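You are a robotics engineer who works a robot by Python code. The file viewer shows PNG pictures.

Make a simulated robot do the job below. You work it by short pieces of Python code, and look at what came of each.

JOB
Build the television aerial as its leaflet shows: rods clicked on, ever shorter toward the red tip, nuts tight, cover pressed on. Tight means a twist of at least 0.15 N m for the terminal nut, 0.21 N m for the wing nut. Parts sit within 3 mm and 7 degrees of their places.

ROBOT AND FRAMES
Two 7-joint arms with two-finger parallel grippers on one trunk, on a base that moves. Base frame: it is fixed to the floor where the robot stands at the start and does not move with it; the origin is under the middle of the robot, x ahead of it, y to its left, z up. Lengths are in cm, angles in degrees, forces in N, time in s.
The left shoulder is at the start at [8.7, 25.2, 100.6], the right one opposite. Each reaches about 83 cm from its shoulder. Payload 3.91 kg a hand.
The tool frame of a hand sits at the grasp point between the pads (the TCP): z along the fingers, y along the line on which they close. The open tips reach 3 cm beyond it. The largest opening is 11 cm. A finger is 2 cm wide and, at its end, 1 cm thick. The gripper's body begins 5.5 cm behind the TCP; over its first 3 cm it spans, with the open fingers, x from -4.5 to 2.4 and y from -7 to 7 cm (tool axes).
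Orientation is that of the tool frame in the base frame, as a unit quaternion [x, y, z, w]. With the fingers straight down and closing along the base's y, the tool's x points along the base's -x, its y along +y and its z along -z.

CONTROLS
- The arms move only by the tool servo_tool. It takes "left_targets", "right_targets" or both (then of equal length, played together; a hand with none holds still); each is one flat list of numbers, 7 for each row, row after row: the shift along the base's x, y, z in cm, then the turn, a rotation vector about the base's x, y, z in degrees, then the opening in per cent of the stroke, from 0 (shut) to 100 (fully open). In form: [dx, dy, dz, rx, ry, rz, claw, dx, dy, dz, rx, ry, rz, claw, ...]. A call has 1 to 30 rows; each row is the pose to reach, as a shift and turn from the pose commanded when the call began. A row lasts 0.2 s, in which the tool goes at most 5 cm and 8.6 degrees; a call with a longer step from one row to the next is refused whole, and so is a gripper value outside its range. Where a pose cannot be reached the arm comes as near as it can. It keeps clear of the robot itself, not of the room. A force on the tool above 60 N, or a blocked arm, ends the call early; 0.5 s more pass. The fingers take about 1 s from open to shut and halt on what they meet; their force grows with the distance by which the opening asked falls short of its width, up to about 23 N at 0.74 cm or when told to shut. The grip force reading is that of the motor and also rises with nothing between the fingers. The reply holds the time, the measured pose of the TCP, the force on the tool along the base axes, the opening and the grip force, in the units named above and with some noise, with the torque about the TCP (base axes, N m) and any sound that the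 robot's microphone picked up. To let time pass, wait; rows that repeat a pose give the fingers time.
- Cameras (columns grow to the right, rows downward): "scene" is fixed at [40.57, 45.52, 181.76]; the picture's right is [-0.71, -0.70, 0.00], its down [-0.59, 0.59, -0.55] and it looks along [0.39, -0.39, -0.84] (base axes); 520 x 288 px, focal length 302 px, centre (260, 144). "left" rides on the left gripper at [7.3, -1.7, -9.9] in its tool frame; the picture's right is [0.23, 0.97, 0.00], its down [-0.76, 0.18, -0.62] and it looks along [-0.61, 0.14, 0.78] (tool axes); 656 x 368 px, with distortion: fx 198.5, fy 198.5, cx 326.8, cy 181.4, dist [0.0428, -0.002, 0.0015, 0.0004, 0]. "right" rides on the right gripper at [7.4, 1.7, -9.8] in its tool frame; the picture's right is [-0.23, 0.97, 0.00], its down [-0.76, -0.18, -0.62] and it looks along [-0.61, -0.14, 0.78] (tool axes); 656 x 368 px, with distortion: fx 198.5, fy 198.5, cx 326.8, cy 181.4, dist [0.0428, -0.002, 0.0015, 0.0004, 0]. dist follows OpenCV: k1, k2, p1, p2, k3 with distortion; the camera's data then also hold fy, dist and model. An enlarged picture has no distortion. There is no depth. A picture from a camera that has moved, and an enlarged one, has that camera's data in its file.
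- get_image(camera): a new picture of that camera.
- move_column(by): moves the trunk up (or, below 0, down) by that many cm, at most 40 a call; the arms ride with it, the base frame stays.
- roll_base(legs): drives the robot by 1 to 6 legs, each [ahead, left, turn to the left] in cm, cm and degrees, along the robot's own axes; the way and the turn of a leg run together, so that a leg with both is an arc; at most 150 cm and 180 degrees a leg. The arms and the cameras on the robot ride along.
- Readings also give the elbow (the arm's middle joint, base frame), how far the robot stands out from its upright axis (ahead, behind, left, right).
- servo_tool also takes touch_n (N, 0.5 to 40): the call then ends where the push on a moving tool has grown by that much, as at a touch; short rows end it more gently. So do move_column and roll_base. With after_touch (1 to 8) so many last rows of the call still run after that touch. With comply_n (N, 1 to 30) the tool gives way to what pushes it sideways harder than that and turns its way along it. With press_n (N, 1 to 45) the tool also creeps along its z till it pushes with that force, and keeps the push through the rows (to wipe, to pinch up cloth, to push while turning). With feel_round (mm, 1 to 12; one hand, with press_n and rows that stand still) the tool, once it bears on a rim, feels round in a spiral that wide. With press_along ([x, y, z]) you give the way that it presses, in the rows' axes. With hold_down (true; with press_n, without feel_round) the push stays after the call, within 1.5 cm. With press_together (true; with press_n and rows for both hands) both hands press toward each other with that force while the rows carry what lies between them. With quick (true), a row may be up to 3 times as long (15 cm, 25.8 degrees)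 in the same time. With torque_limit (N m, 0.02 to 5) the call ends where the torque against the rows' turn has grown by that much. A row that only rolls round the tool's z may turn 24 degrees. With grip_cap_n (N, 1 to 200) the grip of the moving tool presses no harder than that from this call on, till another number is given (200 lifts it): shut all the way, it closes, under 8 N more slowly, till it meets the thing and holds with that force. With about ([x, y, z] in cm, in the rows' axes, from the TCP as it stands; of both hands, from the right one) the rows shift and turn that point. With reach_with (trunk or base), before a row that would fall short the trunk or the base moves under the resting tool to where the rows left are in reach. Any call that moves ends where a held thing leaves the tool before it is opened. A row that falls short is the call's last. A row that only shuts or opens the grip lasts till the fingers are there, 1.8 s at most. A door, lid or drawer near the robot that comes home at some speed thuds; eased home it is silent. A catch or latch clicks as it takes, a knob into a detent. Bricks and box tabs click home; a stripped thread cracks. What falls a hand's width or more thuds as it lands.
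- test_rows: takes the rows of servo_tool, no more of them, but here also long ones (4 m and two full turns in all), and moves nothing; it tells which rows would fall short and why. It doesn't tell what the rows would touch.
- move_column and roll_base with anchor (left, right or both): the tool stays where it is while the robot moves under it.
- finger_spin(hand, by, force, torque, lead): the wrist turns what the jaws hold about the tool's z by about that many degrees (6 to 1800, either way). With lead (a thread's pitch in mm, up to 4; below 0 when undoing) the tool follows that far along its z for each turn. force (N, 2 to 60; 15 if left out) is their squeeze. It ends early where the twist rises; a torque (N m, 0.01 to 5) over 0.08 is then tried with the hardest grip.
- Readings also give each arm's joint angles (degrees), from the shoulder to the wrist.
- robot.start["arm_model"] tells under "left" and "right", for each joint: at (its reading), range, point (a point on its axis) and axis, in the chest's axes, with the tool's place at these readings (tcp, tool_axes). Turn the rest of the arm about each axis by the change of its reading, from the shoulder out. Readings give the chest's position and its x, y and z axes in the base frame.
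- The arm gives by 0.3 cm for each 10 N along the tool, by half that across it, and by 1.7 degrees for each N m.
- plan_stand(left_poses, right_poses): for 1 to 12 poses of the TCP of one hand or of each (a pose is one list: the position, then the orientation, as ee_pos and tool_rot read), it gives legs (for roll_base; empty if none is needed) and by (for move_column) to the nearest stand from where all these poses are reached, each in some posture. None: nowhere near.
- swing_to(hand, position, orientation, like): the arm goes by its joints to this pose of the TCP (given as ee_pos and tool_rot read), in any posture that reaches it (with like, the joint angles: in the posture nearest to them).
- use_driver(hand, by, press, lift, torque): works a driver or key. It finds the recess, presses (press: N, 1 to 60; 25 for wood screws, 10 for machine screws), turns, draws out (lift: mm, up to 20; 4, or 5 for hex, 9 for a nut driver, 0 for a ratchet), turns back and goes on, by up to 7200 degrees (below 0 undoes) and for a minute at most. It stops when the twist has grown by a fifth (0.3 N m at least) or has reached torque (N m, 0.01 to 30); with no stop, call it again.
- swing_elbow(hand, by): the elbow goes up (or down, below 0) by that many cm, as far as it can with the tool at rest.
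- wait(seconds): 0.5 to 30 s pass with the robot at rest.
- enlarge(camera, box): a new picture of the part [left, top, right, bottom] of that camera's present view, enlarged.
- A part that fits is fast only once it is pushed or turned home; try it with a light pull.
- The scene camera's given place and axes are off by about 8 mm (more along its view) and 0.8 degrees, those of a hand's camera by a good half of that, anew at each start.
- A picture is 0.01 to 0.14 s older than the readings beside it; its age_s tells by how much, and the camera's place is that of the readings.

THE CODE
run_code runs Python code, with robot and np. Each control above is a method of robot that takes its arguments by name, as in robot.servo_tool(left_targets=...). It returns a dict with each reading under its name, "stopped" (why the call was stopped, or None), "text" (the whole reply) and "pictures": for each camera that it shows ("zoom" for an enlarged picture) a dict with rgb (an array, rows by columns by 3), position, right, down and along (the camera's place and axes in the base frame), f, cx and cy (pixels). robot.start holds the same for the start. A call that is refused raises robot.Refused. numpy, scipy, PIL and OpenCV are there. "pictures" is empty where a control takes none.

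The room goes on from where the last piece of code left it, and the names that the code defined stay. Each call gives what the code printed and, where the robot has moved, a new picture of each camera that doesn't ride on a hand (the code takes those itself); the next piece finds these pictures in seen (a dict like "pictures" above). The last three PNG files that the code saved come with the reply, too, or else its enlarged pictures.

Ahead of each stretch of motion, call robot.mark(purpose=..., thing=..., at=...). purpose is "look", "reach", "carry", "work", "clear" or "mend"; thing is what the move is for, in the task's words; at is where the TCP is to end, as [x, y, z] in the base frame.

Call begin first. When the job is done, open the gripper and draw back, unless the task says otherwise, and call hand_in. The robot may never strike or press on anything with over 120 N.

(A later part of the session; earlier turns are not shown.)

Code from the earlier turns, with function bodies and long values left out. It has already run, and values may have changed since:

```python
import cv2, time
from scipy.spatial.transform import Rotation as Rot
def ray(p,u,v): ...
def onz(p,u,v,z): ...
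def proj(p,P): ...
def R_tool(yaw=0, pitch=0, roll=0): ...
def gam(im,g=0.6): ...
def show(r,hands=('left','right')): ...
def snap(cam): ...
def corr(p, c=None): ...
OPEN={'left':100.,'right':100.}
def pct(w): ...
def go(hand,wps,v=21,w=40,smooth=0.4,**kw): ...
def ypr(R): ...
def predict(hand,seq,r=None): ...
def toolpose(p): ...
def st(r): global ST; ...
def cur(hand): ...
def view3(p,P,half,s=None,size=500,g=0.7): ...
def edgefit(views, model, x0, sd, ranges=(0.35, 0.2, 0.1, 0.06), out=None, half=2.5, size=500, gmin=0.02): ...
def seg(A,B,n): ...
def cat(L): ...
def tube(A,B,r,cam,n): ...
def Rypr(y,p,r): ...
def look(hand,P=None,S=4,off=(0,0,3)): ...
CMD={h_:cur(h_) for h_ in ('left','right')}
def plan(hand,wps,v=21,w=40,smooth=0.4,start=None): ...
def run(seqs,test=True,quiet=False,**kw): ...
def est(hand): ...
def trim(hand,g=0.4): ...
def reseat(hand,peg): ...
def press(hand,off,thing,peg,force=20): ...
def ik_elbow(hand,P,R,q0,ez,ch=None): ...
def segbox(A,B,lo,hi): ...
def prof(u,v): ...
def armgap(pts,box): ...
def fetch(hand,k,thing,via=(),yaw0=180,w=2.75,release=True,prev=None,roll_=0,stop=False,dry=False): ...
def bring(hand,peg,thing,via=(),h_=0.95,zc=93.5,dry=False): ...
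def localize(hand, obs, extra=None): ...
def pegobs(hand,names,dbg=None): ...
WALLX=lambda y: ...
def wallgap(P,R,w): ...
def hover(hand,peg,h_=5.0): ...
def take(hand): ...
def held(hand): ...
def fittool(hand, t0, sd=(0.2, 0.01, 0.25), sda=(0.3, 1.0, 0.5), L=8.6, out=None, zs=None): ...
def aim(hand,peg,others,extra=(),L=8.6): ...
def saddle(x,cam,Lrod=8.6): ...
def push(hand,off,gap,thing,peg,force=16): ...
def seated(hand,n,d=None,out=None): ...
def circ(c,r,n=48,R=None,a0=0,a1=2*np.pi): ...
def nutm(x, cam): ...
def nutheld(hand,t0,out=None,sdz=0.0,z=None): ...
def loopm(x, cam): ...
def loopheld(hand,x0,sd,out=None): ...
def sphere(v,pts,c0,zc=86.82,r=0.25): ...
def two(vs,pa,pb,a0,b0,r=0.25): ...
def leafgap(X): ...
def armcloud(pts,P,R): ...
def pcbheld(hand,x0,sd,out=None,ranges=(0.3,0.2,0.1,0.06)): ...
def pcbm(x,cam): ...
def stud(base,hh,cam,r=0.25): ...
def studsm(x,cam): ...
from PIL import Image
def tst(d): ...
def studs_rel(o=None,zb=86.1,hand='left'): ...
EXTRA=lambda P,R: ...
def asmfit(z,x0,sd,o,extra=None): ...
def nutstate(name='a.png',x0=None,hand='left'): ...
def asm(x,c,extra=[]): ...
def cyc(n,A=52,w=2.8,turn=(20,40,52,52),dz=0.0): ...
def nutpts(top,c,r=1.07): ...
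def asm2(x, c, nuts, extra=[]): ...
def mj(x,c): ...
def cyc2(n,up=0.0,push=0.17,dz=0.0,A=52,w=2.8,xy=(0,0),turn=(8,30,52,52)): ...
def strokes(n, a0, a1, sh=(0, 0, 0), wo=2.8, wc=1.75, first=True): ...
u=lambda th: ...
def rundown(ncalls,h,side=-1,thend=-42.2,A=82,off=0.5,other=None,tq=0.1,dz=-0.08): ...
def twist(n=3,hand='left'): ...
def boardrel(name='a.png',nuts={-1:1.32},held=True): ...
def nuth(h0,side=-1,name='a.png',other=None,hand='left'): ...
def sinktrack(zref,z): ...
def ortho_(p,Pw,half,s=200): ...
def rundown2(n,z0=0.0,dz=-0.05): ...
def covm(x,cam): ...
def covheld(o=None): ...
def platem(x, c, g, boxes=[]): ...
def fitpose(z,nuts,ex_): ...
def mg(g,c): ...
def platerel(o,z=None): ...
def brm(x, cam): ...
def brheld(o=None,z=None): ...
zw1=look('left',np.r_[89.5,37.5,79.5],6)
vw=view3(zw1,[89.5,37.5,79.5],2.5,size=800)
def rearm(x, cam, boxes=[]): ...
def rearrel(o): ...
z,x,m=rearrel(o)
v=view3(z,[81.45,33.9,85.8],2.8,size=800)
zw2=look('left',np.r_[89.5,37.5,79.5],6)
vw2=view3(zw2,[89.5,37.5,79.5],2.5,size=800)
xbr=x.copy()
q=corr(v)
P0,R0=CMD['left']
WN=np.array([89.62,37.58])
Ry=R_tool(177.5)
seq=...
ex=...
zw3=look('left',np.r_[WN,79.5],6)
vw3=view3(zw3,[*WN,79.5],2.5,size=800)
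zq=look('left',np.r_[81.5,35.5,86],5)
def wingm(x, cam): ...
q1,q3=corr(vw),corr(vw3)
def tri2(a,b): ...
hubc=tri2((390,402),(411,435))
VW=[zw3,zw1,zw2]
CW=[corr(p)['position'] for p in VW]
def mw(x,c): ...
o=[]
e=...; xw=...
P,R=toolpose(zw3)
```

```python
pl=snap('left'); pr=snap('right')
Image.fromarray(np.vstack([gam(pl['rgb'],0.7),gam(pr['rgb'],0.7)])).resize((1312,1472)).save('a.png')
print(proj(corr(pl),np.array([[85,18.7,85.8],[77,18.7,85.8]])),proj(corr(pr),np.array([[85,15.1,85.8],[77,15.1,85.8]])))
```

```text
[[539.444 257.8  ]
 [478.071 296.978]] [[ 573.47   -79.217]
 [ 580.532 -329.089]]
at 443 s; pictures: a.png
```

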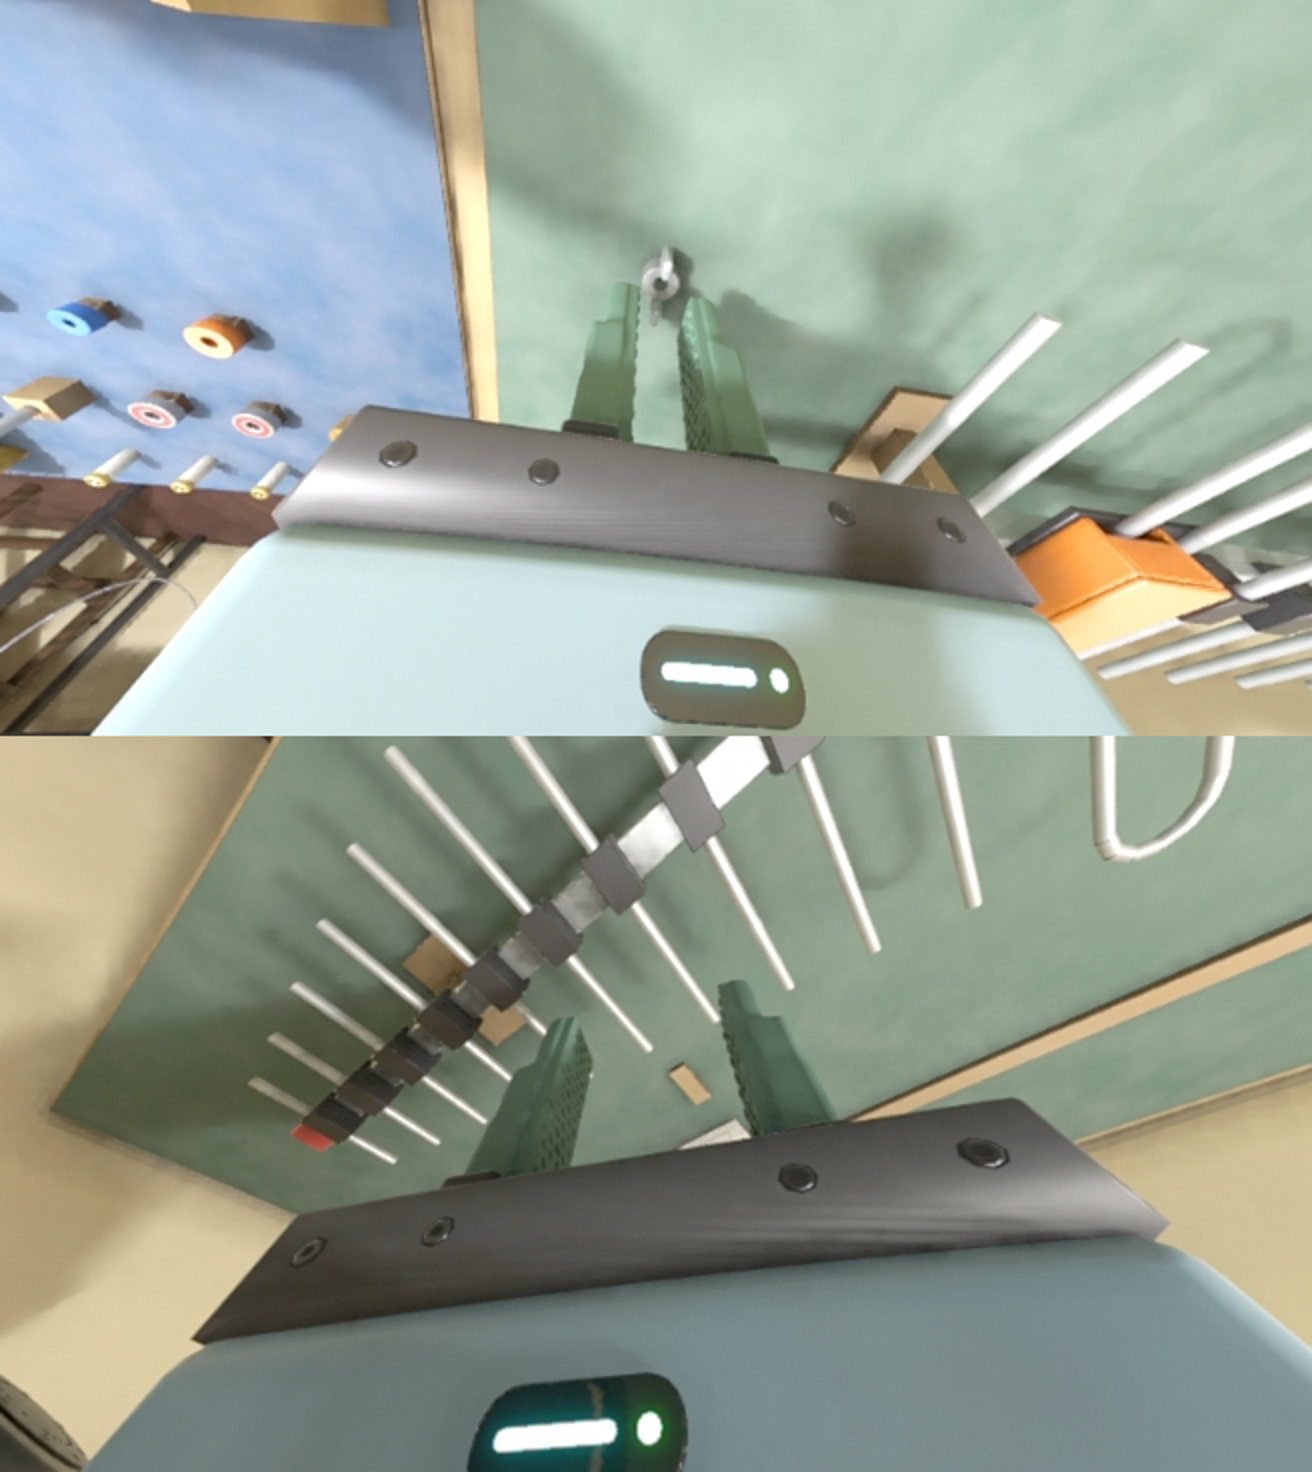

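```python
zk1=look('left',np.r_[84,18,86.6],6)
def level(p,Pw,half,size=900,asp=0.6):
    # virtual camera looking straight at Pw, upright
    q=corr(p); c=q['position']; a=np.array(Pw,float)-c; D=np.linalg.norm(a); a/=D; rt=np.cross(a,[0,0,1]); rt/=np.linalg.norm(rt); dn=np.cross(a,rt)
    W=size; H=int(size*asp); f=size/2/half*D; U,V=np.meshgrid(np.arange(W)-W/2,np.arange(H)-H/2)
    X=c+(a*f+U.reshape(-1,1)*rt+V.reshape(-1,1)*dn)/f*D; uv=proj(q,X).astype(np.float32)
    return dict(rgb=cv2.remap(p['rgb'],uv[:,0].reshape(H,W),uv[:,1].reshape(H,W),cv2.INTER_CUBIC),position=c,right=rt,down=dn,along=a,f=f,cx=W/2,cy=H/2)
lv=level(zk1,[83.5,17.5,86.6],4.2,1400,0.6); Image.fromarray(gam(lv['rgb'],0.6)).save('a.png')
```

```text
at 443 s; pictures: a.png
```

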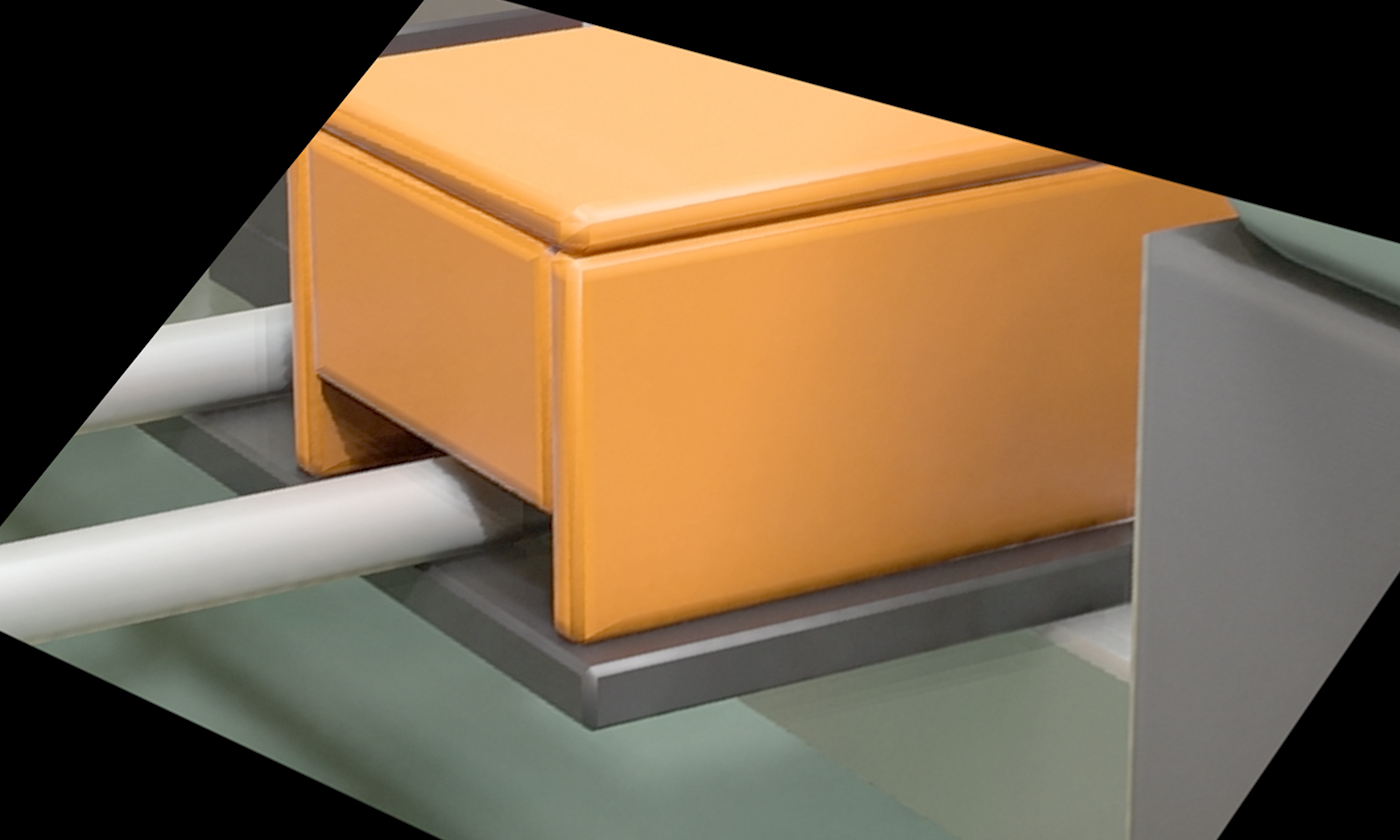

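```python
WS=xw[6:14].copy(); P0,R0=CMD['left']; Rn=Rot.from_euler('z',1.6,degrees=True)*R0; s=np.array([-0.135,-0.127,0])
r=go('left',[(P0+s-[0,0,1.0],Rn,1.6,6),(P0+s-[0,0,2.6],Rn,1.5,4)])
def wingrel(o,x0=None,sd=(.2,.2,.2,2,0,0),z=None,half=2.3):
    z=z or look('left',None,6,off=(0,0,3.1)); P,R=toolpose(z)
    x0=np.r_[P+R.apply([0,0,3.12]),ypr(R)[0],0,0] if x0 is None else x0
    x,e=edgefit([z],wingm,np.r_[x0,WS],np.r_[sd,np.zeros(8)],out=o,half=half,size=650,ranges=(0.2,0.12,0.07,0.04)); t=R.inv().apply(x[:3]-P)
    print('wing nut',x[:6].round(3),e[:6].round(3),'tool',P.round(2),np.round(ypr(R),1),'in tool',t.round(3)); return x[:6],t,z
o=[]; xx,t,z=wingrel(o); Image.fromarray(o[0]).save('a.png')
```

```text
t 444.2 stopped: None base [37.36, 11.27, 22.2] chest [43.61, 13.83, 102.37] out [68.2, 31.9, 36.7, 62.8]
  left [89.54, 37.4, 82.69] rot [1.0, -0.011, -0.002, -0.001] F [1.0, -0.6, 1.1] M [0.0, -0.01, -0.02] w 1.57 g 0.1 
     q [125.5, 13.8, -89.7, 76.3, -89.7, 90.7, 38.8] elb [64.21, 55.07, 101.01]
  > left joints allow a turn about the tool's z of: [210.0, -130.0]
wing nut [ 89.574  37.436  79.672 179.083   0.      0.   ] [0.01  0.003 0.018 0.089 0.    0.   ] tool [89.63 37.31 82.77] [178.6   0.2  -0.1] in tool [-0.044 -0.117  3.097]
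at 444 s; pictures: scene, a.png
```

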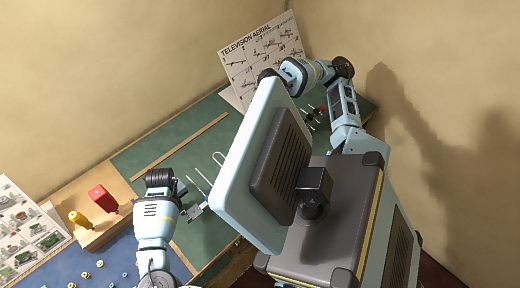

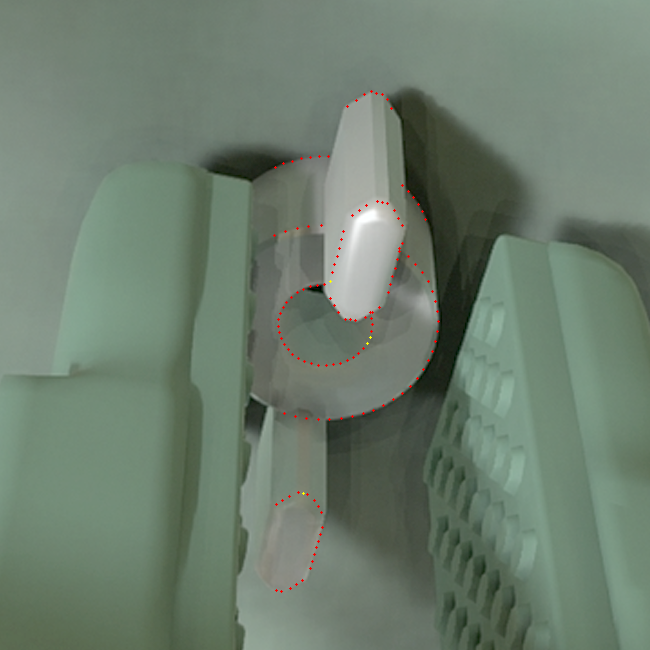

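```python
P0,R0=CMD['left']; P1=P0+[-0.03,0.1,0.02]
r=run({'left':[(P1,R0,pct(1.1)),(P1,R0,0)]})
o=[]; xx,t,z=wingrel(o,sd=(.2,.2,.1,2,1.5,1.5)); Image.fromarray(o[0]).save('a.png')
```

```text
t 444.9 stopped: None base [37.36, 11.27, 22.2] chest [43.62, 13.83, 102.36] out [68.1, 31.9, 36.9, 62.8]
  left [89.38, 37.55, 82.71] rot [1.0, -0.009, -0.002, -0.001] F [-0.4, 0.9, 0.5] M [0.04, -0.01, 0.03] w 0.33 g 22.5 
     q [125.5, 14.2, -89.7, 76.7, -89.7, 90.7, 39.3] elb [63.97, 54.88, 101.29]
  > left joints allow a turn about the tool's z of: [210.0, -130.0]
wing nut [ 89.542  37.449  79.512 178.911  -0.672  -0.019] [0.03  0.011 0.062 0.341 0.163 0.228] tool [89.5  37.44 82.59] [179.    0.1  -0.1] in tool [0.045 0.001 3.074]
at 445 s; pictures: scene, a.png
```

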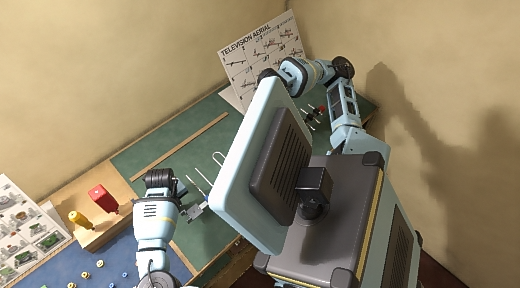

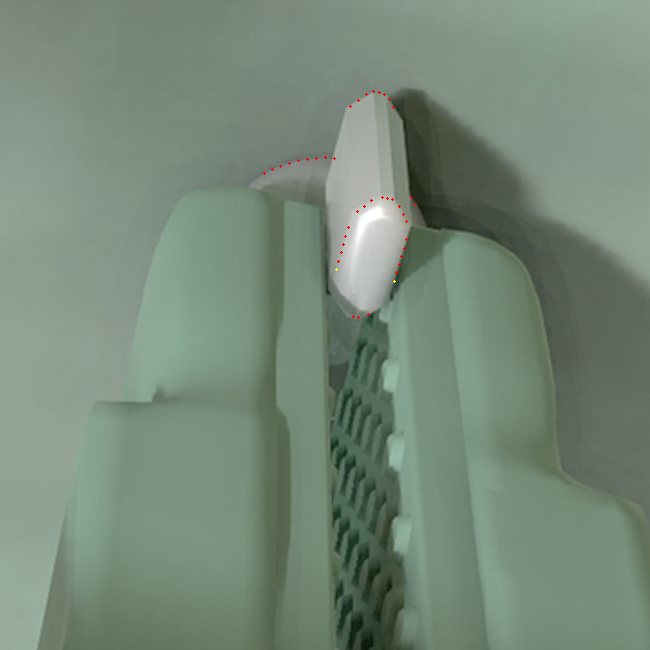

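```python
trim('left',0.6); P0,R0=CMD['left']; RS=np.array([81.45,34.70]); Ry=R_tool(256); tW=t.copy()
robot.mark(purpose='carry',thing='wing nut',at=[*RS,90.0])
r=go('left',[(P0+[0,0,3],R_tool(186),None,14),([88.5,37,92],R_tool(211),None),([*(RS+[0.8,0.3]),93.8],R_tool(250),None),([*RS,92.4],Ry,None,6)])
zt=look('left',np.r_[RS,86.5],4); Image.fromarray(gam(view3(zt,[*RS,86.5],3.5,size=1000)['rgb'],0.7)).save('a.png'); print(cur('left')[0])
```

```text
t 447.9 stopped: None base [37.36, 11.27, 22.2] chest [43.65, 13.71, 102.53] out [55.7, 31.9, 40.1, 62.8]
  left [81.41, 34.7, 92.47] rot [0.788, 0.615, 0.0, 0.001] F [-1.4, 0.5, 0.4] M [0.05, 0.01, 0.02] w 0.33 g 23.0 
     q [135.7, 20.5, -86.2, 96.7, -79.2, 96.2, 130.8] elb [61.51, 57.82, 107.39]
  > left joints allow a turn about the tool's z of: [300.0, -40.0]
[81.395 34.587 92.52 ]
at 448 s; pictures: scene, a.png
```

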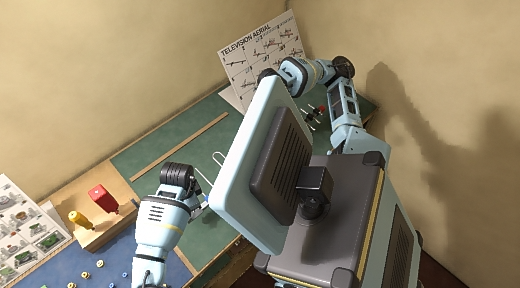

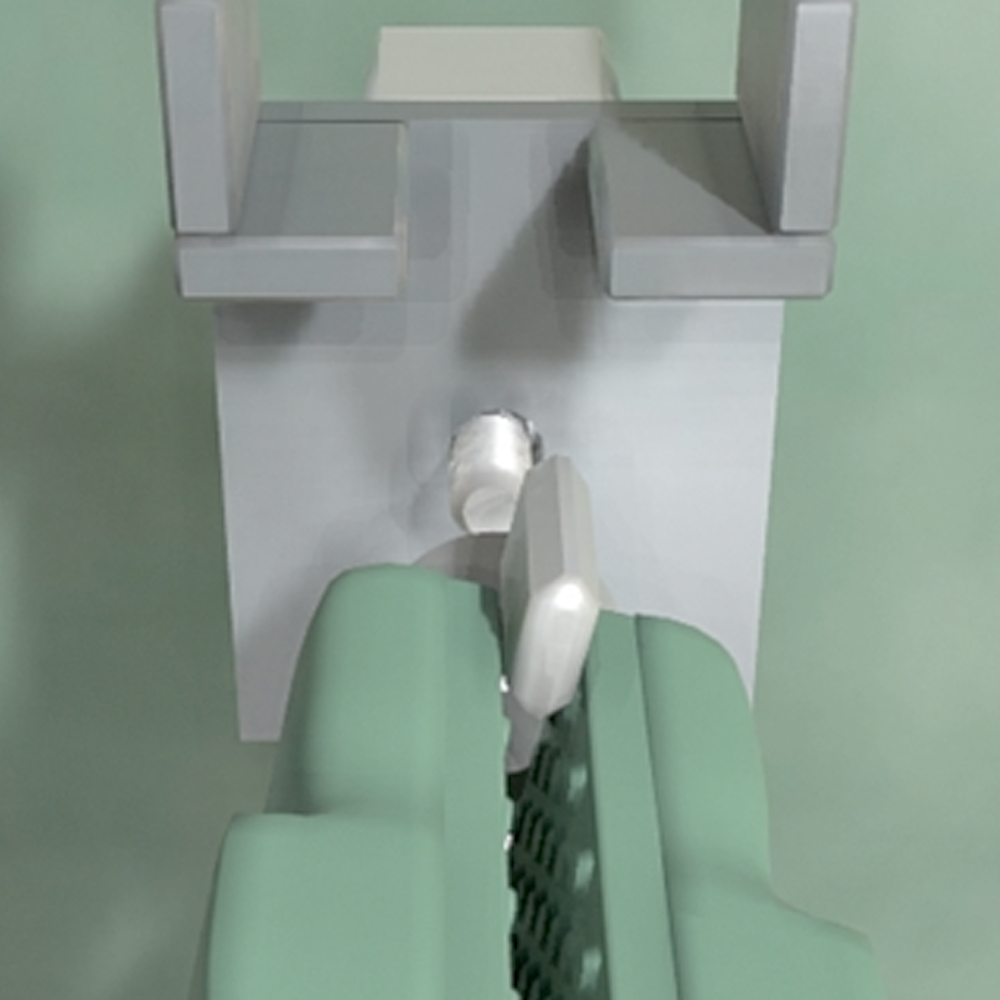

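```python
def brm2(x,cam,boxes=[],withstud=True):
    # origin: stud axis at plate top; x[4:6] hole offset from the stud; x[6] stud height
    R=Rypr(x[3],0,0); hw,yf,yb,H=2.012,-2.408,2.022,2.264; K=np.array([x[4],x[5],0]); c=R.inv().apply(cam-x[:3]); I=Rot.identity(); S_=[]; B=[]
    for s in(1,-1):
        zs_=-0.25 if s*c[0]>hw else 0
        S_+=[seg(K+(s*hw,yf+.05,zs_),K+(s*hw,yb-.2,zs_),40),seg(K+(s*0.75,yb,H),K+(s*(hw-.1),yb,H),16)]
        if s*c[0]<hw: S_+=[seg(K+(s*hw,yb+.1,H),K+(s*hw,yb+1.6,H),14)]
        B+=[(x[:3]+R.apply(K+[s*1.33,yb+0.2,H/2]),R,(0.66,0.17,H/2-.03)),(x[:3]+R.apply(K+[s*1.83,yb+1.1,H/2]),R,(0.15,0.68,H/2-.03))]
    zs_=-0.25 if c[1]<yf else 0
    S_+=[seg(K+(-hw*.97,yf,zs_),K+(hw*.97,yf,zs_),40)]
    if withstud:
        a=np.arctan2(c[1],c[0]); S_+=[circ((0,0,x[6]),0.2,24,I),circ((0,0,0),0.29,16,I,a-1.2,a+1.2)]+tube(np.array([0,0,0.05]),np.array([0,0,x[6]-0.2]),0.29,c,10)
    X,T=cat(S_); return x[:3]+R.apply(X),R.apply(T),B+boxes
def wingboxes(P,R,t): 
    return [(P+R.apply(t+[0,0,0.5]),R,(0.8,0.8,0.52)),(P+R.apply(t+[0,0,-0.3]),R,(1.62,0.24,0.8))]
o=[]; P,R=toolpose(zt)
xs_,e=edgefit([zt],lambda x,c:brm2(x,c,wingboxes(P,R,tW)),[81.4,34.68,85.56,-1,0.02,0.04,1.03],[.2,.2,.2,1,.03,.03,.05],out=o,half=3.5,size=650,ranges=(0.2,0.12,0.07,0.04)); print(xs_.round(3),e.round(3))
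xx,t,z=wingrel(o,x0=np.r_[P+R.apply(tW),ypr(R)[0],0,0],sd=(.1,.1,.04,1,1.5,1.5)); print('stud - nut',(xs_[:3]-xx[:3]).round(3),'by tW',(xs_[:3]-P-R.apply(tW)).round(3))
Image.fromarray(np.hstack(o)).save('a.png')
```

```text
[81.389 34.644 85.606 -1.242  0.049  0.028  0.99 ] [0.004 0.007 0.013 0.046 0.004 0.005 0.023]
wing nut [  81.413   34.628   89.446 -103.677   -0.511   -0.197] [0.007 0.019 0.036 0.377 0.216 0.237] tool [81.4  34.59 92.52] [-104.2   -0.1    0.1] in tool [0.04  0.004 3.074]
stud - nut [-0.024  0.015 -3.84 ] by tW [-0.022  0.009 -3.841]
at 448 s; pictures: a.png
```

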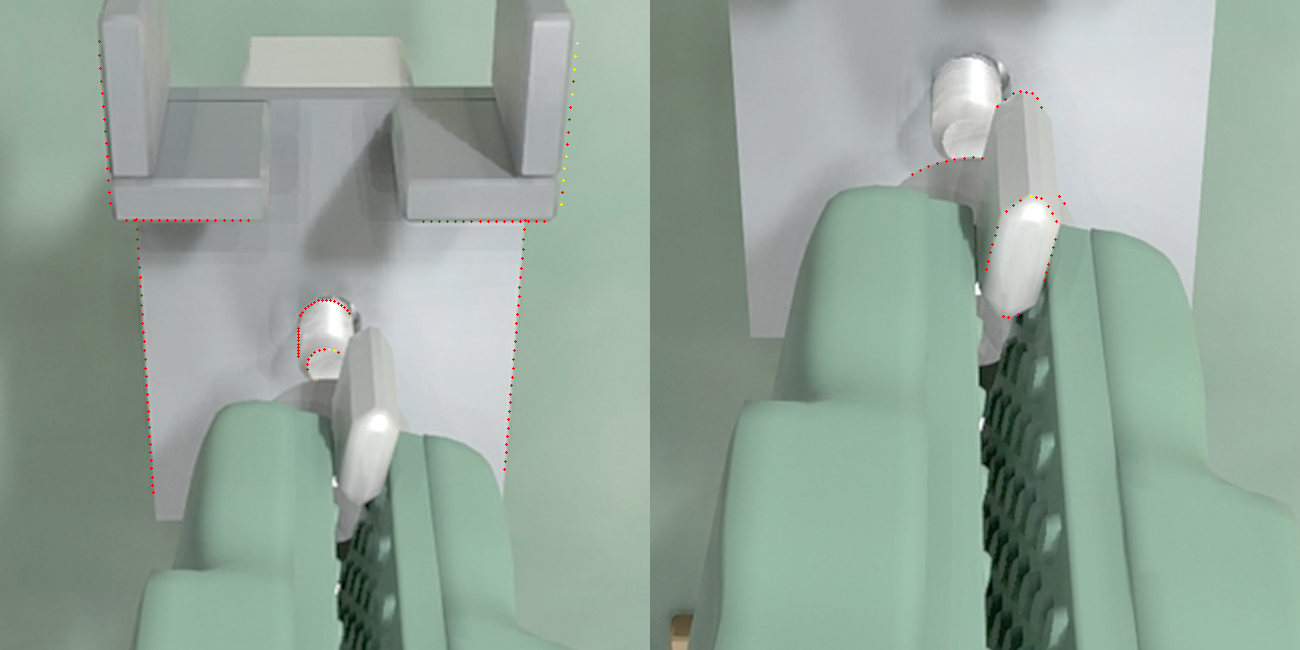

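```python
P0,R0=CMD['left']; s=np.array([-0.02,0.01,0])
r=go('left',[(P0+s-[0,0,1.55],None,None,3)])
BX=xs_[4:].copy()
def studrel(name='a.png',t0=None,sdz=0.04,nut=True):
    o=[]; z=look('left',np.r_[RS,86.6],3.6); P,R=toolpose(z); t0=tW if t0 is None else t0
    y,e=edgefit([z],lambda x,c:brm2(x,c,wingboxes(P,R,t0),False),np.r_[81.42,34.68,85.58,-1.24,BX],[.2,.2,.2,.5,0,0,0],out=o,half=3.8,size=650,ranges=(0.25,0.15,0.08,0.05))
    xx,t,_=wingrel(o,x0=np.r_[P+R.apply(t0),ypr(R)[0],0,0],sd=(.1,.1,sdz,1,1.5,1.5))
    print('stud',y[:4].round(3),e[:4].round(3),'stud-TCP',(y[:3]-P).round(3),'stud - nut',(y[:3]-xx[:3]).round(3)); Image.fromarray(np.hstack(o)).save(name); return y[:3]-xx[:3],y[:3]-P,t
dd,dt,t=studrel()
```

```text
t 449.2 stopped: None base [37.36, 11.27, 22.2] chest [43.66, 13.72, 102.53] out [55.7, 31.9, 40.2, 62.8]
  left [81.44, 34.73, 90.99] rot [0.788, 0.615, 0.0, 0.001] F [0.7, 0.4, -0.6] M [0.02, 0.01, 0.01] w 0.33 g 22.7 
     q [134.2, 20.7, -87.1, 97.5, -80.6, 94.9, 131.0] elb [61.62, 58.05, 106.74]
  > left joints allow a turn about the tool's z of: [300.0, -40.0]
wing nut [  81.532   34.77    87.866 -103.992   -0.394    0.036] [0.006 0.017 0.034 0.308 0.175 0.188] tool [81.52 34.72 90.92] [-104.1   -0.     0. ] in tool [ 0.048 -0.003  3.059]
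stud [81.501 34.712 85.613 -1.094] [0.002 0.007 0.014 0.059] stud-TCP [-0.02  -0.008 -5.312] stud - nut [-0.031 -0.057 -2.253]
at 449 s; pictures: scene, a.png
```

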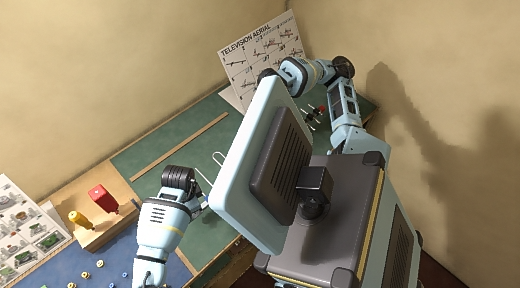

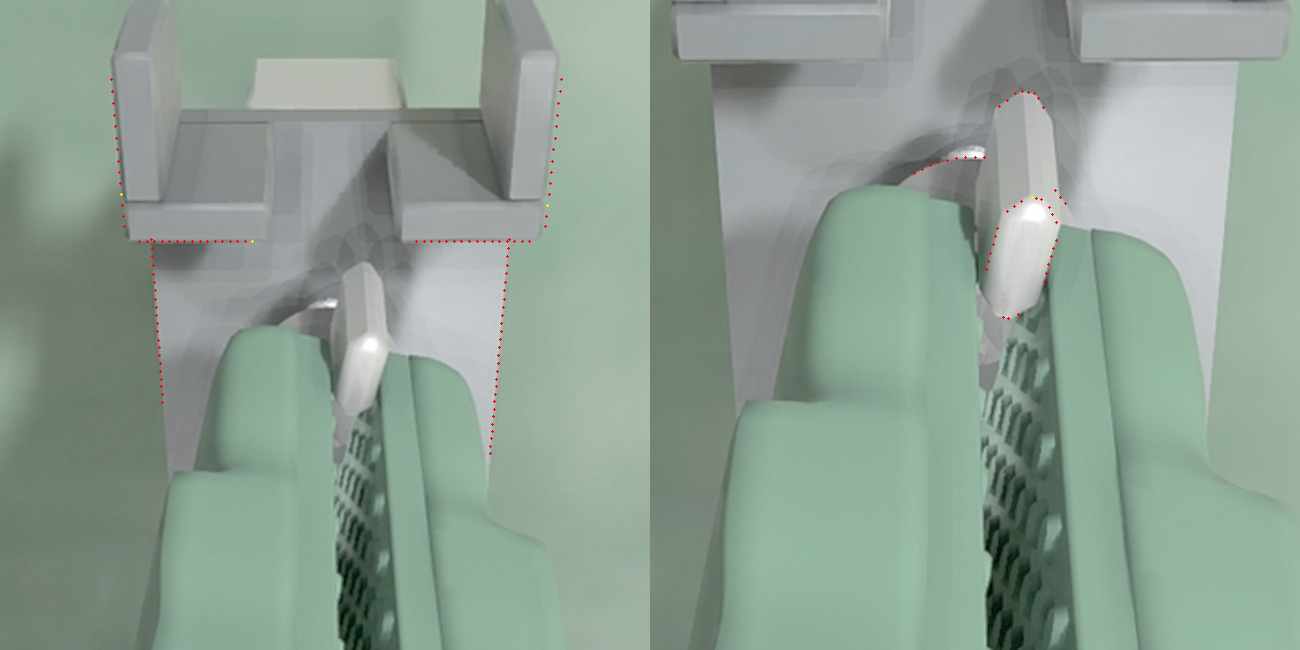

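```python
P0,R0=CMD['left']; s=np.array([-0.03,-0.05,0])
r=run({'left':[(P0+s-[0,0,d],R0,0) for d in np.arange(0.1,1.45,0.16)]},touch_n=4)
dd,dt,t=studrel()
```

```text
t 450.8 stopped: stopped in row 6 (left hand): the force on the tool changed by as much as was asked; the commanded pose now lies on the row's line, as far along as the tool got base [37.36, 11.27, 22.2] chest [43.65, 13.72, 102.53] out [55.7, 31.9, 40.2, 62.8]
  left [81.41, 34.7, 90.35] rot [0.788, 0.615, 0.0, -0.001] F [0.1, 0.9, 0.6] M [0.06, 0.02, 0.0] w 0.33 g 22.3 
     q [133.7, 20.8, -87.5, 97.9, -81.2, 94.5, 131.1] elb [61.77, 58.1, 106.44]
  > left joints allow a turn about the tool's z of: [300.0, -40.0]
  > stopped in row 6 (left hand): the force on the tool changed by as much as was asked; the commanded pose now lies on the row's line, as far along as the tool got
wing nut [  81.492   34.813   87.347 -104.052   -0.067   -0.034] [0.005 0.018 0.035 0.303 0.174 0.193] tool [81.48 34.76 90.41] [-104.2   -0.1    0. ] in tool [ 0.051 -0.004  3.067]
stud [81.5   34.714 85.614 -0.819] [0.002 0.007 0.014 0.057] stud-TCP [ 0.021 -0.041 -4.799] stud - nut [ 0.008 -0.099 -1.733]
at 451 s; pictures: scene, a.png
```

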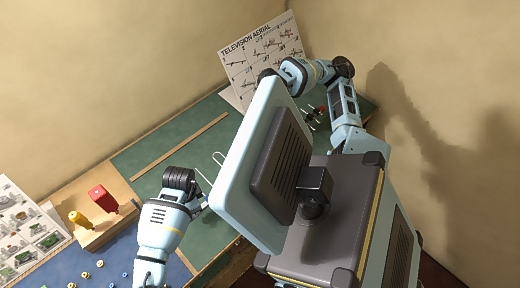

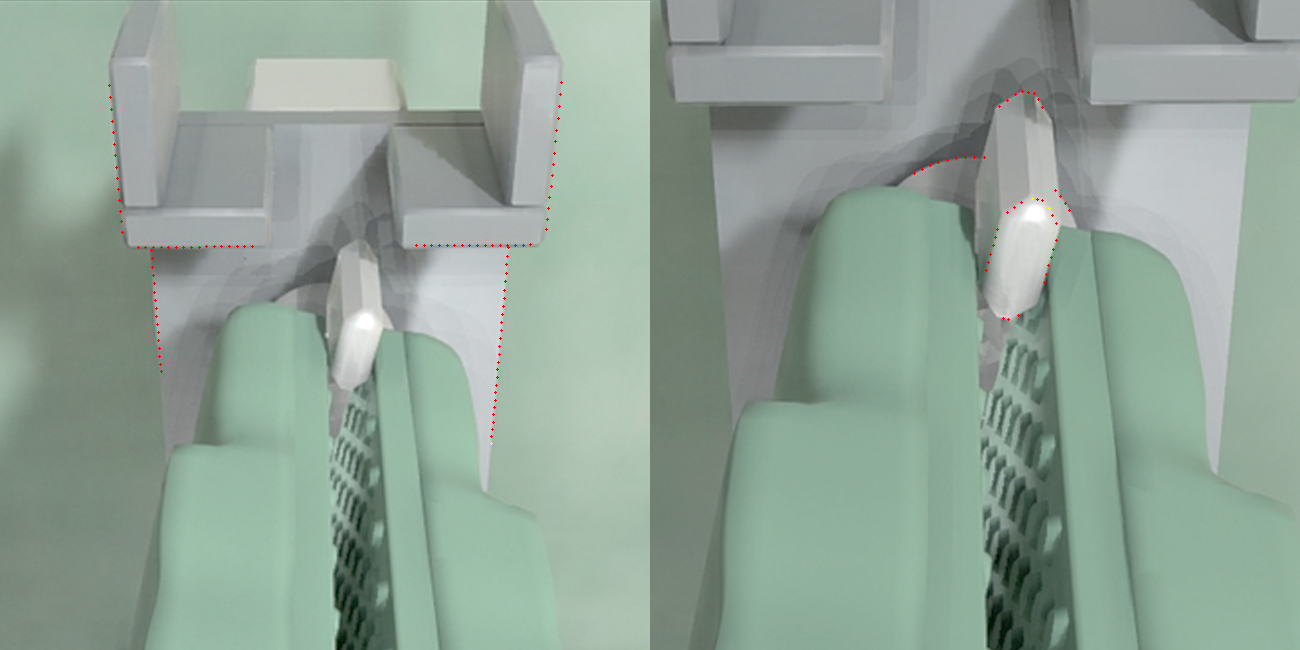

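```python
robot.mark(purpose='work',thing='wing nut',at=[*RS,89.7])
ab=0.04*u(76); s=[0,-0.04,0]; rw=[*s,0,0,-6,0]
for a in (18,34,54,76,98,120,142,164,186,208,230,250,264,270,270): rw+=[*s,0,0,-a,0]
r=robot.servo_tool(left_targets=rw,about=ab.tolist(),press_n=4,torque_limit=0.15); st(r); show(r,['left'])
dd,dt,t=studrel()
```

```text
t 454.8 stopped: None base [37.36, 11.27, 22.2] chest [43.62, 13.74, 102.53] out [55.1, 31.9, 40.2, 62.8]
  left [81.47, 34.7, 90.22] rot [0.125, 0.992, 0.002, 0.0] F [-0.8, 3.4, 4.8] M [0.07, 0.05, 0.02] w 0.33 g 23.5 
     q [125.3, 19.7, -77.2, 97.8, -87.9, 102.8, -138.3] elb [62.03, 57.84, 102.26]
  > left joints allow a turn about the tool's z of: [30.0, -310.0]
wing nut [ 81.455  34.758  87.107 -13.658  -0.105  -0.377] [0.018 0.006 0.035 0.342 0.199 0.235] tool [81.5  34.74 90.18] [-14.4   0.    0.1] in tool [0.047 0.003 3.071]
stud [81.46  34.752 85.633 -1.025] [0.005 0.002 0.011 0.067] stud-TCP [-0.036  0.011 -4.545] stud - nut [ 0.006 -0.007 -1.474]
at 455 s; pictures: scene, a.png
```

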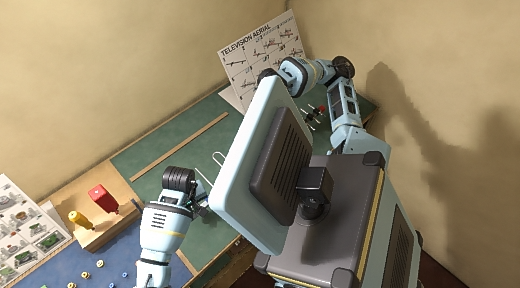

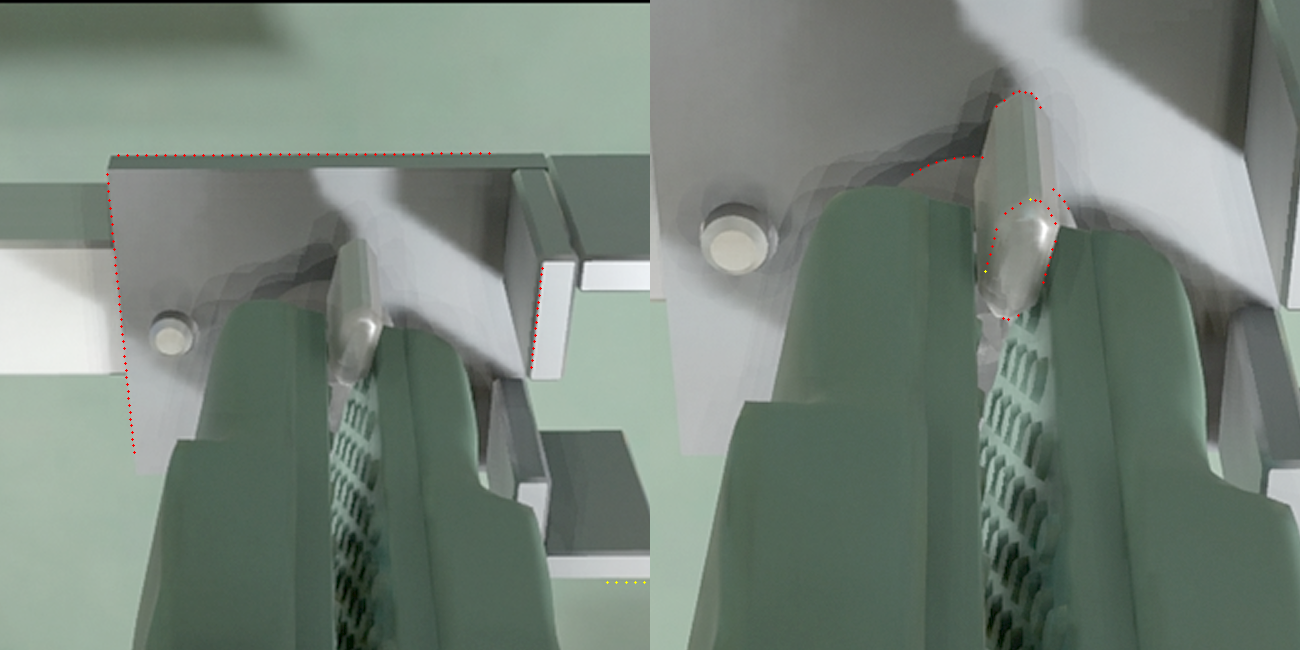

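```python
def wingcycle(dz,xy=(0,0),wc=0.08,tq=0.12,A=180):
    op=pct(1.2); cl=pct(wc) if wc>0 else 0; x_,y_=xy; L=1.35+max(dz,0)
    rw=[[0,0,0,0,0,0,op],[x_,y_,0.7,0,0,0,op],[x_,y_,L,0,0,8,op]]
    for a in np.linspace(8,174,8)[1:]: rw.append([x_,y_,L,0,0,a,op])
    rw+=[[x_,y_,L-0.3,0,0,180,op],[x_,y_,dz+0.35,0,0,180,op],[x_,y_,dz,0,0,180,op],[x_,y_,dz,0,0,180,op],[x_,y_,dz,0,0,180,cl]]
    for a in (10,32,56,80,104,128,151,170,180): 
        if a<=A: rw.append([x_,y_,dz-0.05*a/180*0,0,0,180-a,cl])
    r=robot.servo_tool(left_targets=[float(v) for v in np.ravel(rw)],about=(0.03*u(ypr(cur('left')[1])[0]-180)).tolist(),torque_limit=tq); st(r)
    print(r['time_s'],r['stopped'],r['left_ee_pos'],r['left_ft_force'],r['left_moment'],r['left_width'],r['left_grip_force'],[l for l in r['text'].split('\n') if 'heard' in l]); return r
r=wingcycle(0.1,(0,0.04))
dd,dt,t=studrel(t0=np.array([0.04,0,3.15]),sdz=0.12)
```

```text
460.9 None [81.52, 34.74, 90.23] [0.0, -0.6, -0.8] [-0.05, -0.01, 0.01] 0.33 23.4 []
wing nut [ 81.461  34.759  87.06  -13.815  -0.16   -0.38 ] [0.033 0.008 0.065 0.408 0.247 0.269] tool [81.48 34.76 90.12] [-14.4   0.   -0.1] in tool [ 0.019 -0.002  3.062]
stud [81.458 34.755 85.645 -0.986] [0.005 0.002 0.011 0.066] stud-TCP [-0.02  -0.005 -4.478] stud - nut [-0.002 -0.004 -1.415]
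at 461 s; pictures: scene, a.png
```

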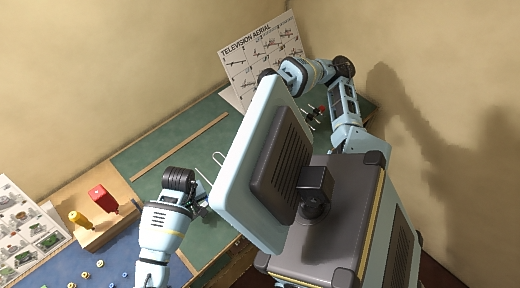

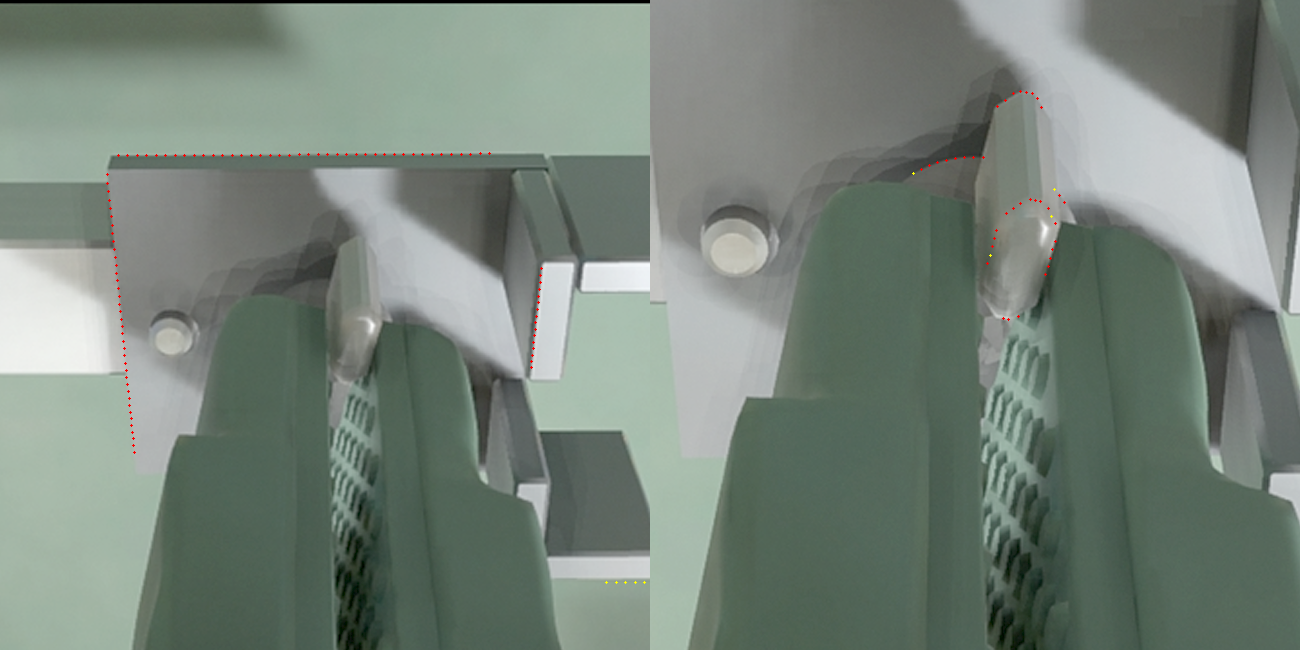

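```python
for k in range(7):
    gap=t[2]-3.0
    r=wingcycle(float(np.clip(-0.05+(0.1-gap)*0.5,-0.1,0.03)),wc=0.17)
    dd,dt,t=studrel(t0=np.array([0.03,0,3.1]),sdz=0.1)
    if r['stopped'] or r['left_moment'][2]>0.08: show(r,['left']); break
```

```text
466.6 None [81.54, 34.73, 90.18] [0.8, 0.3, -0.5] [-0.02, 0.03, 0.08] 0.33 22.5 []
wing nut [ 81.412  34.649  87.089 -13.543  -0.03   -0.438] [0.033 0.007 0.065 0.395 0.231 0.288] tool [81.45 34.63 90.17] [-14.3   0.   -0. ] in tool [0.04  0.006 3.082]
stud [81.406 34.641 85.729 -1.156] [0.005 0.002 0.011 0.065] stud-TCP [-0.042  0.006 -4.443] stud - nut [-0.005 -0.008 -1.36 ]
472.4 None [81.38, 34.77, 90.1] [3.4, 2.2, -0.2] [0.02, 0.09, 0.03] 0.33 22.4 []
wing nut [ 81.341  34.707  87.085 -13.685  -0.234  -0.226] [0.031 0.007 0.061 0.415 0.189 0.3  ] tool [81.37 34.7  90.13] [-14.2   0.    0.1] in tool [ 0.026 -0.004  3.041]
stud [81.361 34.704 85.727 -1.004] [0.005 0.002 0.011 0.065] stud-TCP [-0.004  0.006 -4.4  ] stud - nut [ 0.02  -0.003 -1.358]
478.1 None [81.47, 34.67, 90.11] [1.9, 1.8, 0.6] [0.05, 0.0, -0.01] 0.33 22.3 []
wing nut [ 81.383  34.683  86.945 -13.4    -0.07   -0.502] [0.03  0.005 0.06  0.357 0.181 0.262] tool [81.47 34.66 90.08] [-14.3   0.1  -0.1] in tool [0.092 0.007 3.133]
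stud [81.378 34.672 85.683 -1.024] [0.005 0.002 0.011 0.064] stud-TCP [-0.089  0.014 -4.396] stud - nut [-0.005 -0.011 -1.263]
483.8 None [81.41, 34.73, 90.01] [-2.2, 1.9, -0.2] [0.08, 0.03, 0.04] 0.33 23.0 []
wing nut [ 81.441  34.565  86.903 -13.656  -0.23   -0.174] [0.028 0.006 0.056 0.343 0.184 0.229] tool [81.47 34.56 89.95] [-14.1  -0.1  -0.1] in tool [ 0.02  -0.002  3.046]
stud [81.453 34.559 85.673 -1.063] [0.005 0.002 0.011 0.063] stud-TCP [-0.016 -0.004 -4.276] stud - nut [ 0.012 -0.005 -1.23 ]
489.7 None [81.36, 34.74, 89.99] [-2.2, 1.8, -0.9] [0.02, -0.03, 0.03] 0.33 23.1 []
wing nut [ 81.402  34.651  86.982 -13.613  -0.384  -0.158] [0.033 0.008 0.067 0.372 0.233 0.237] tool [81.39 34.65 90.06] [-14.3  -0.    0.1] in tool [-0.015  0.001  3.078]
stud [81.412 34.64  85.791 -1.054] [0.005 0.002 0.011 0.066] stud-TCP [ 0.025 -0.008 -4.27 ] stud - nut [ 0.01  -0.011 -1.192]
494.8 stopped in row 22 (left hand): the torque grew by the amount asked; the commanded pose is now the measured one [81.38, 34.68, 90.0] [-0.1, 1.1, 0.2] [0.07, -0.03, -0.22] 0.33 23.0 []
wing nut [81.444 34.66  86.873 57.293 -0.207 -0.085] [0.009 0.03  0.06  0.359 0.231 0.231] tool [81.43 34.65 89.97] [57.8  0.  -0. ] in tool [-0.017 -0.008  3.1  ]
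stud [81.483 34.695 85.61  -0.941] [0.002 0.005 0.012 0.06 ] stud-TCP [ 0.057  0.047 -4.363] stud - nut [ 0.039  0.036 -1.263]
t 494.8 stopped: stopped in row 22 (left hand): the torque grew by the amount asked; the commanded pose is now the measured one base [37.36, 11.27, 22.2] chest [43.71, 13.82, 102.41] out [54.9, 31.9, 40.1, 62.8]
  left [81.38, 34.68, 90.0] rot [-0.483, 0.876, -0.001, 0.001] F [-0.1, 1.1, 0.2] M [0.07, -0.03, -0.22] w 0.33 g 23.0 
     q [134.5, 20.9, -88.7, 98.1, -80.6, 93.4, -66.9] elb [61.63, 58.22, 106.51]
  > left joints allow a turn about the tool's z of: [100.0, -250.0]
  > stopped in row 22 (left hand): the torque grew by the amount asked; the commanded pose is now the measured one
at 495 s; pictures: scene, a.png
```

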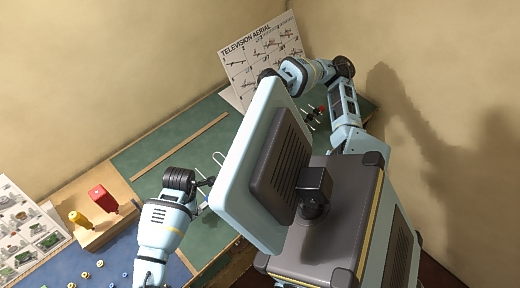

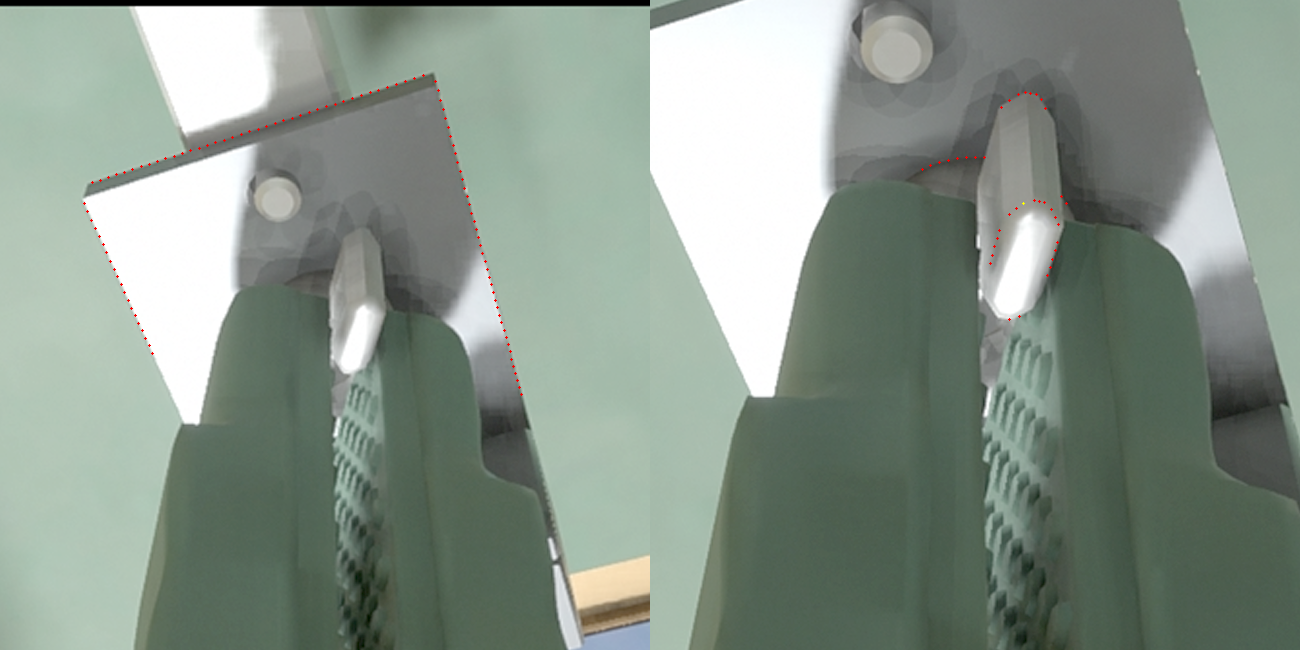

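```python
def tighten(a,lim):
    n=int(np.ceil(a/3)); rw=[]
    for b in np.linspace(0,a,n+1)[1:]: rw+=[0,0,0,0,0,-float(b),0]
    r=robot.servo_tool(left_targets=rw,torque_limit=lim); st(r)
    print(r['time_s'],r['stopped'],'yaw',round(ypr(Rot.from_quat(r['left_tool_rot']))[0],1),r['left_ft_force'],r['left_moment'],r['left_width'],r['left_grip_force'],[l for l in r['text'].split('\n') if 'heard' in l]); return r
r=tighten(12,0.68); m=r['left_moment'][2]; tot=12
while m<0.27 and not r['stopped'] and tot<60:
    a=12 if m<0.18 else 7; r=tighten(a,0.48-m); m=r['left_moment'][2]; tot+=a
dd,dt,t=studrel(t0=np.array([0.0,0,3.1]),sdz=0.1)
```

```text
496.1 None yaw 47.3 [-1.6, -1.0, 0.3] [0.09, -0.03, 0.46] 0.38 23.2 []
wing nut [81.399 34.615 86.89  48.518 -0.22  -0.206] [0.014 0.029 0.063 0.357 0.207 0.257] tool [81.38 34.61 89.98] [47.2  0.  -0. ] in tool [-0.012 -0.013  3.092]
stud [81.492 34.683 85.525 -1.03 ] [0.003 0.005 0.013 0.063] stud-TCP [ 0.112  0.069 -4.457] stud - nut [ 0.093  0.069 -1.365]
at 496 s; pictures: scene, a.png
```

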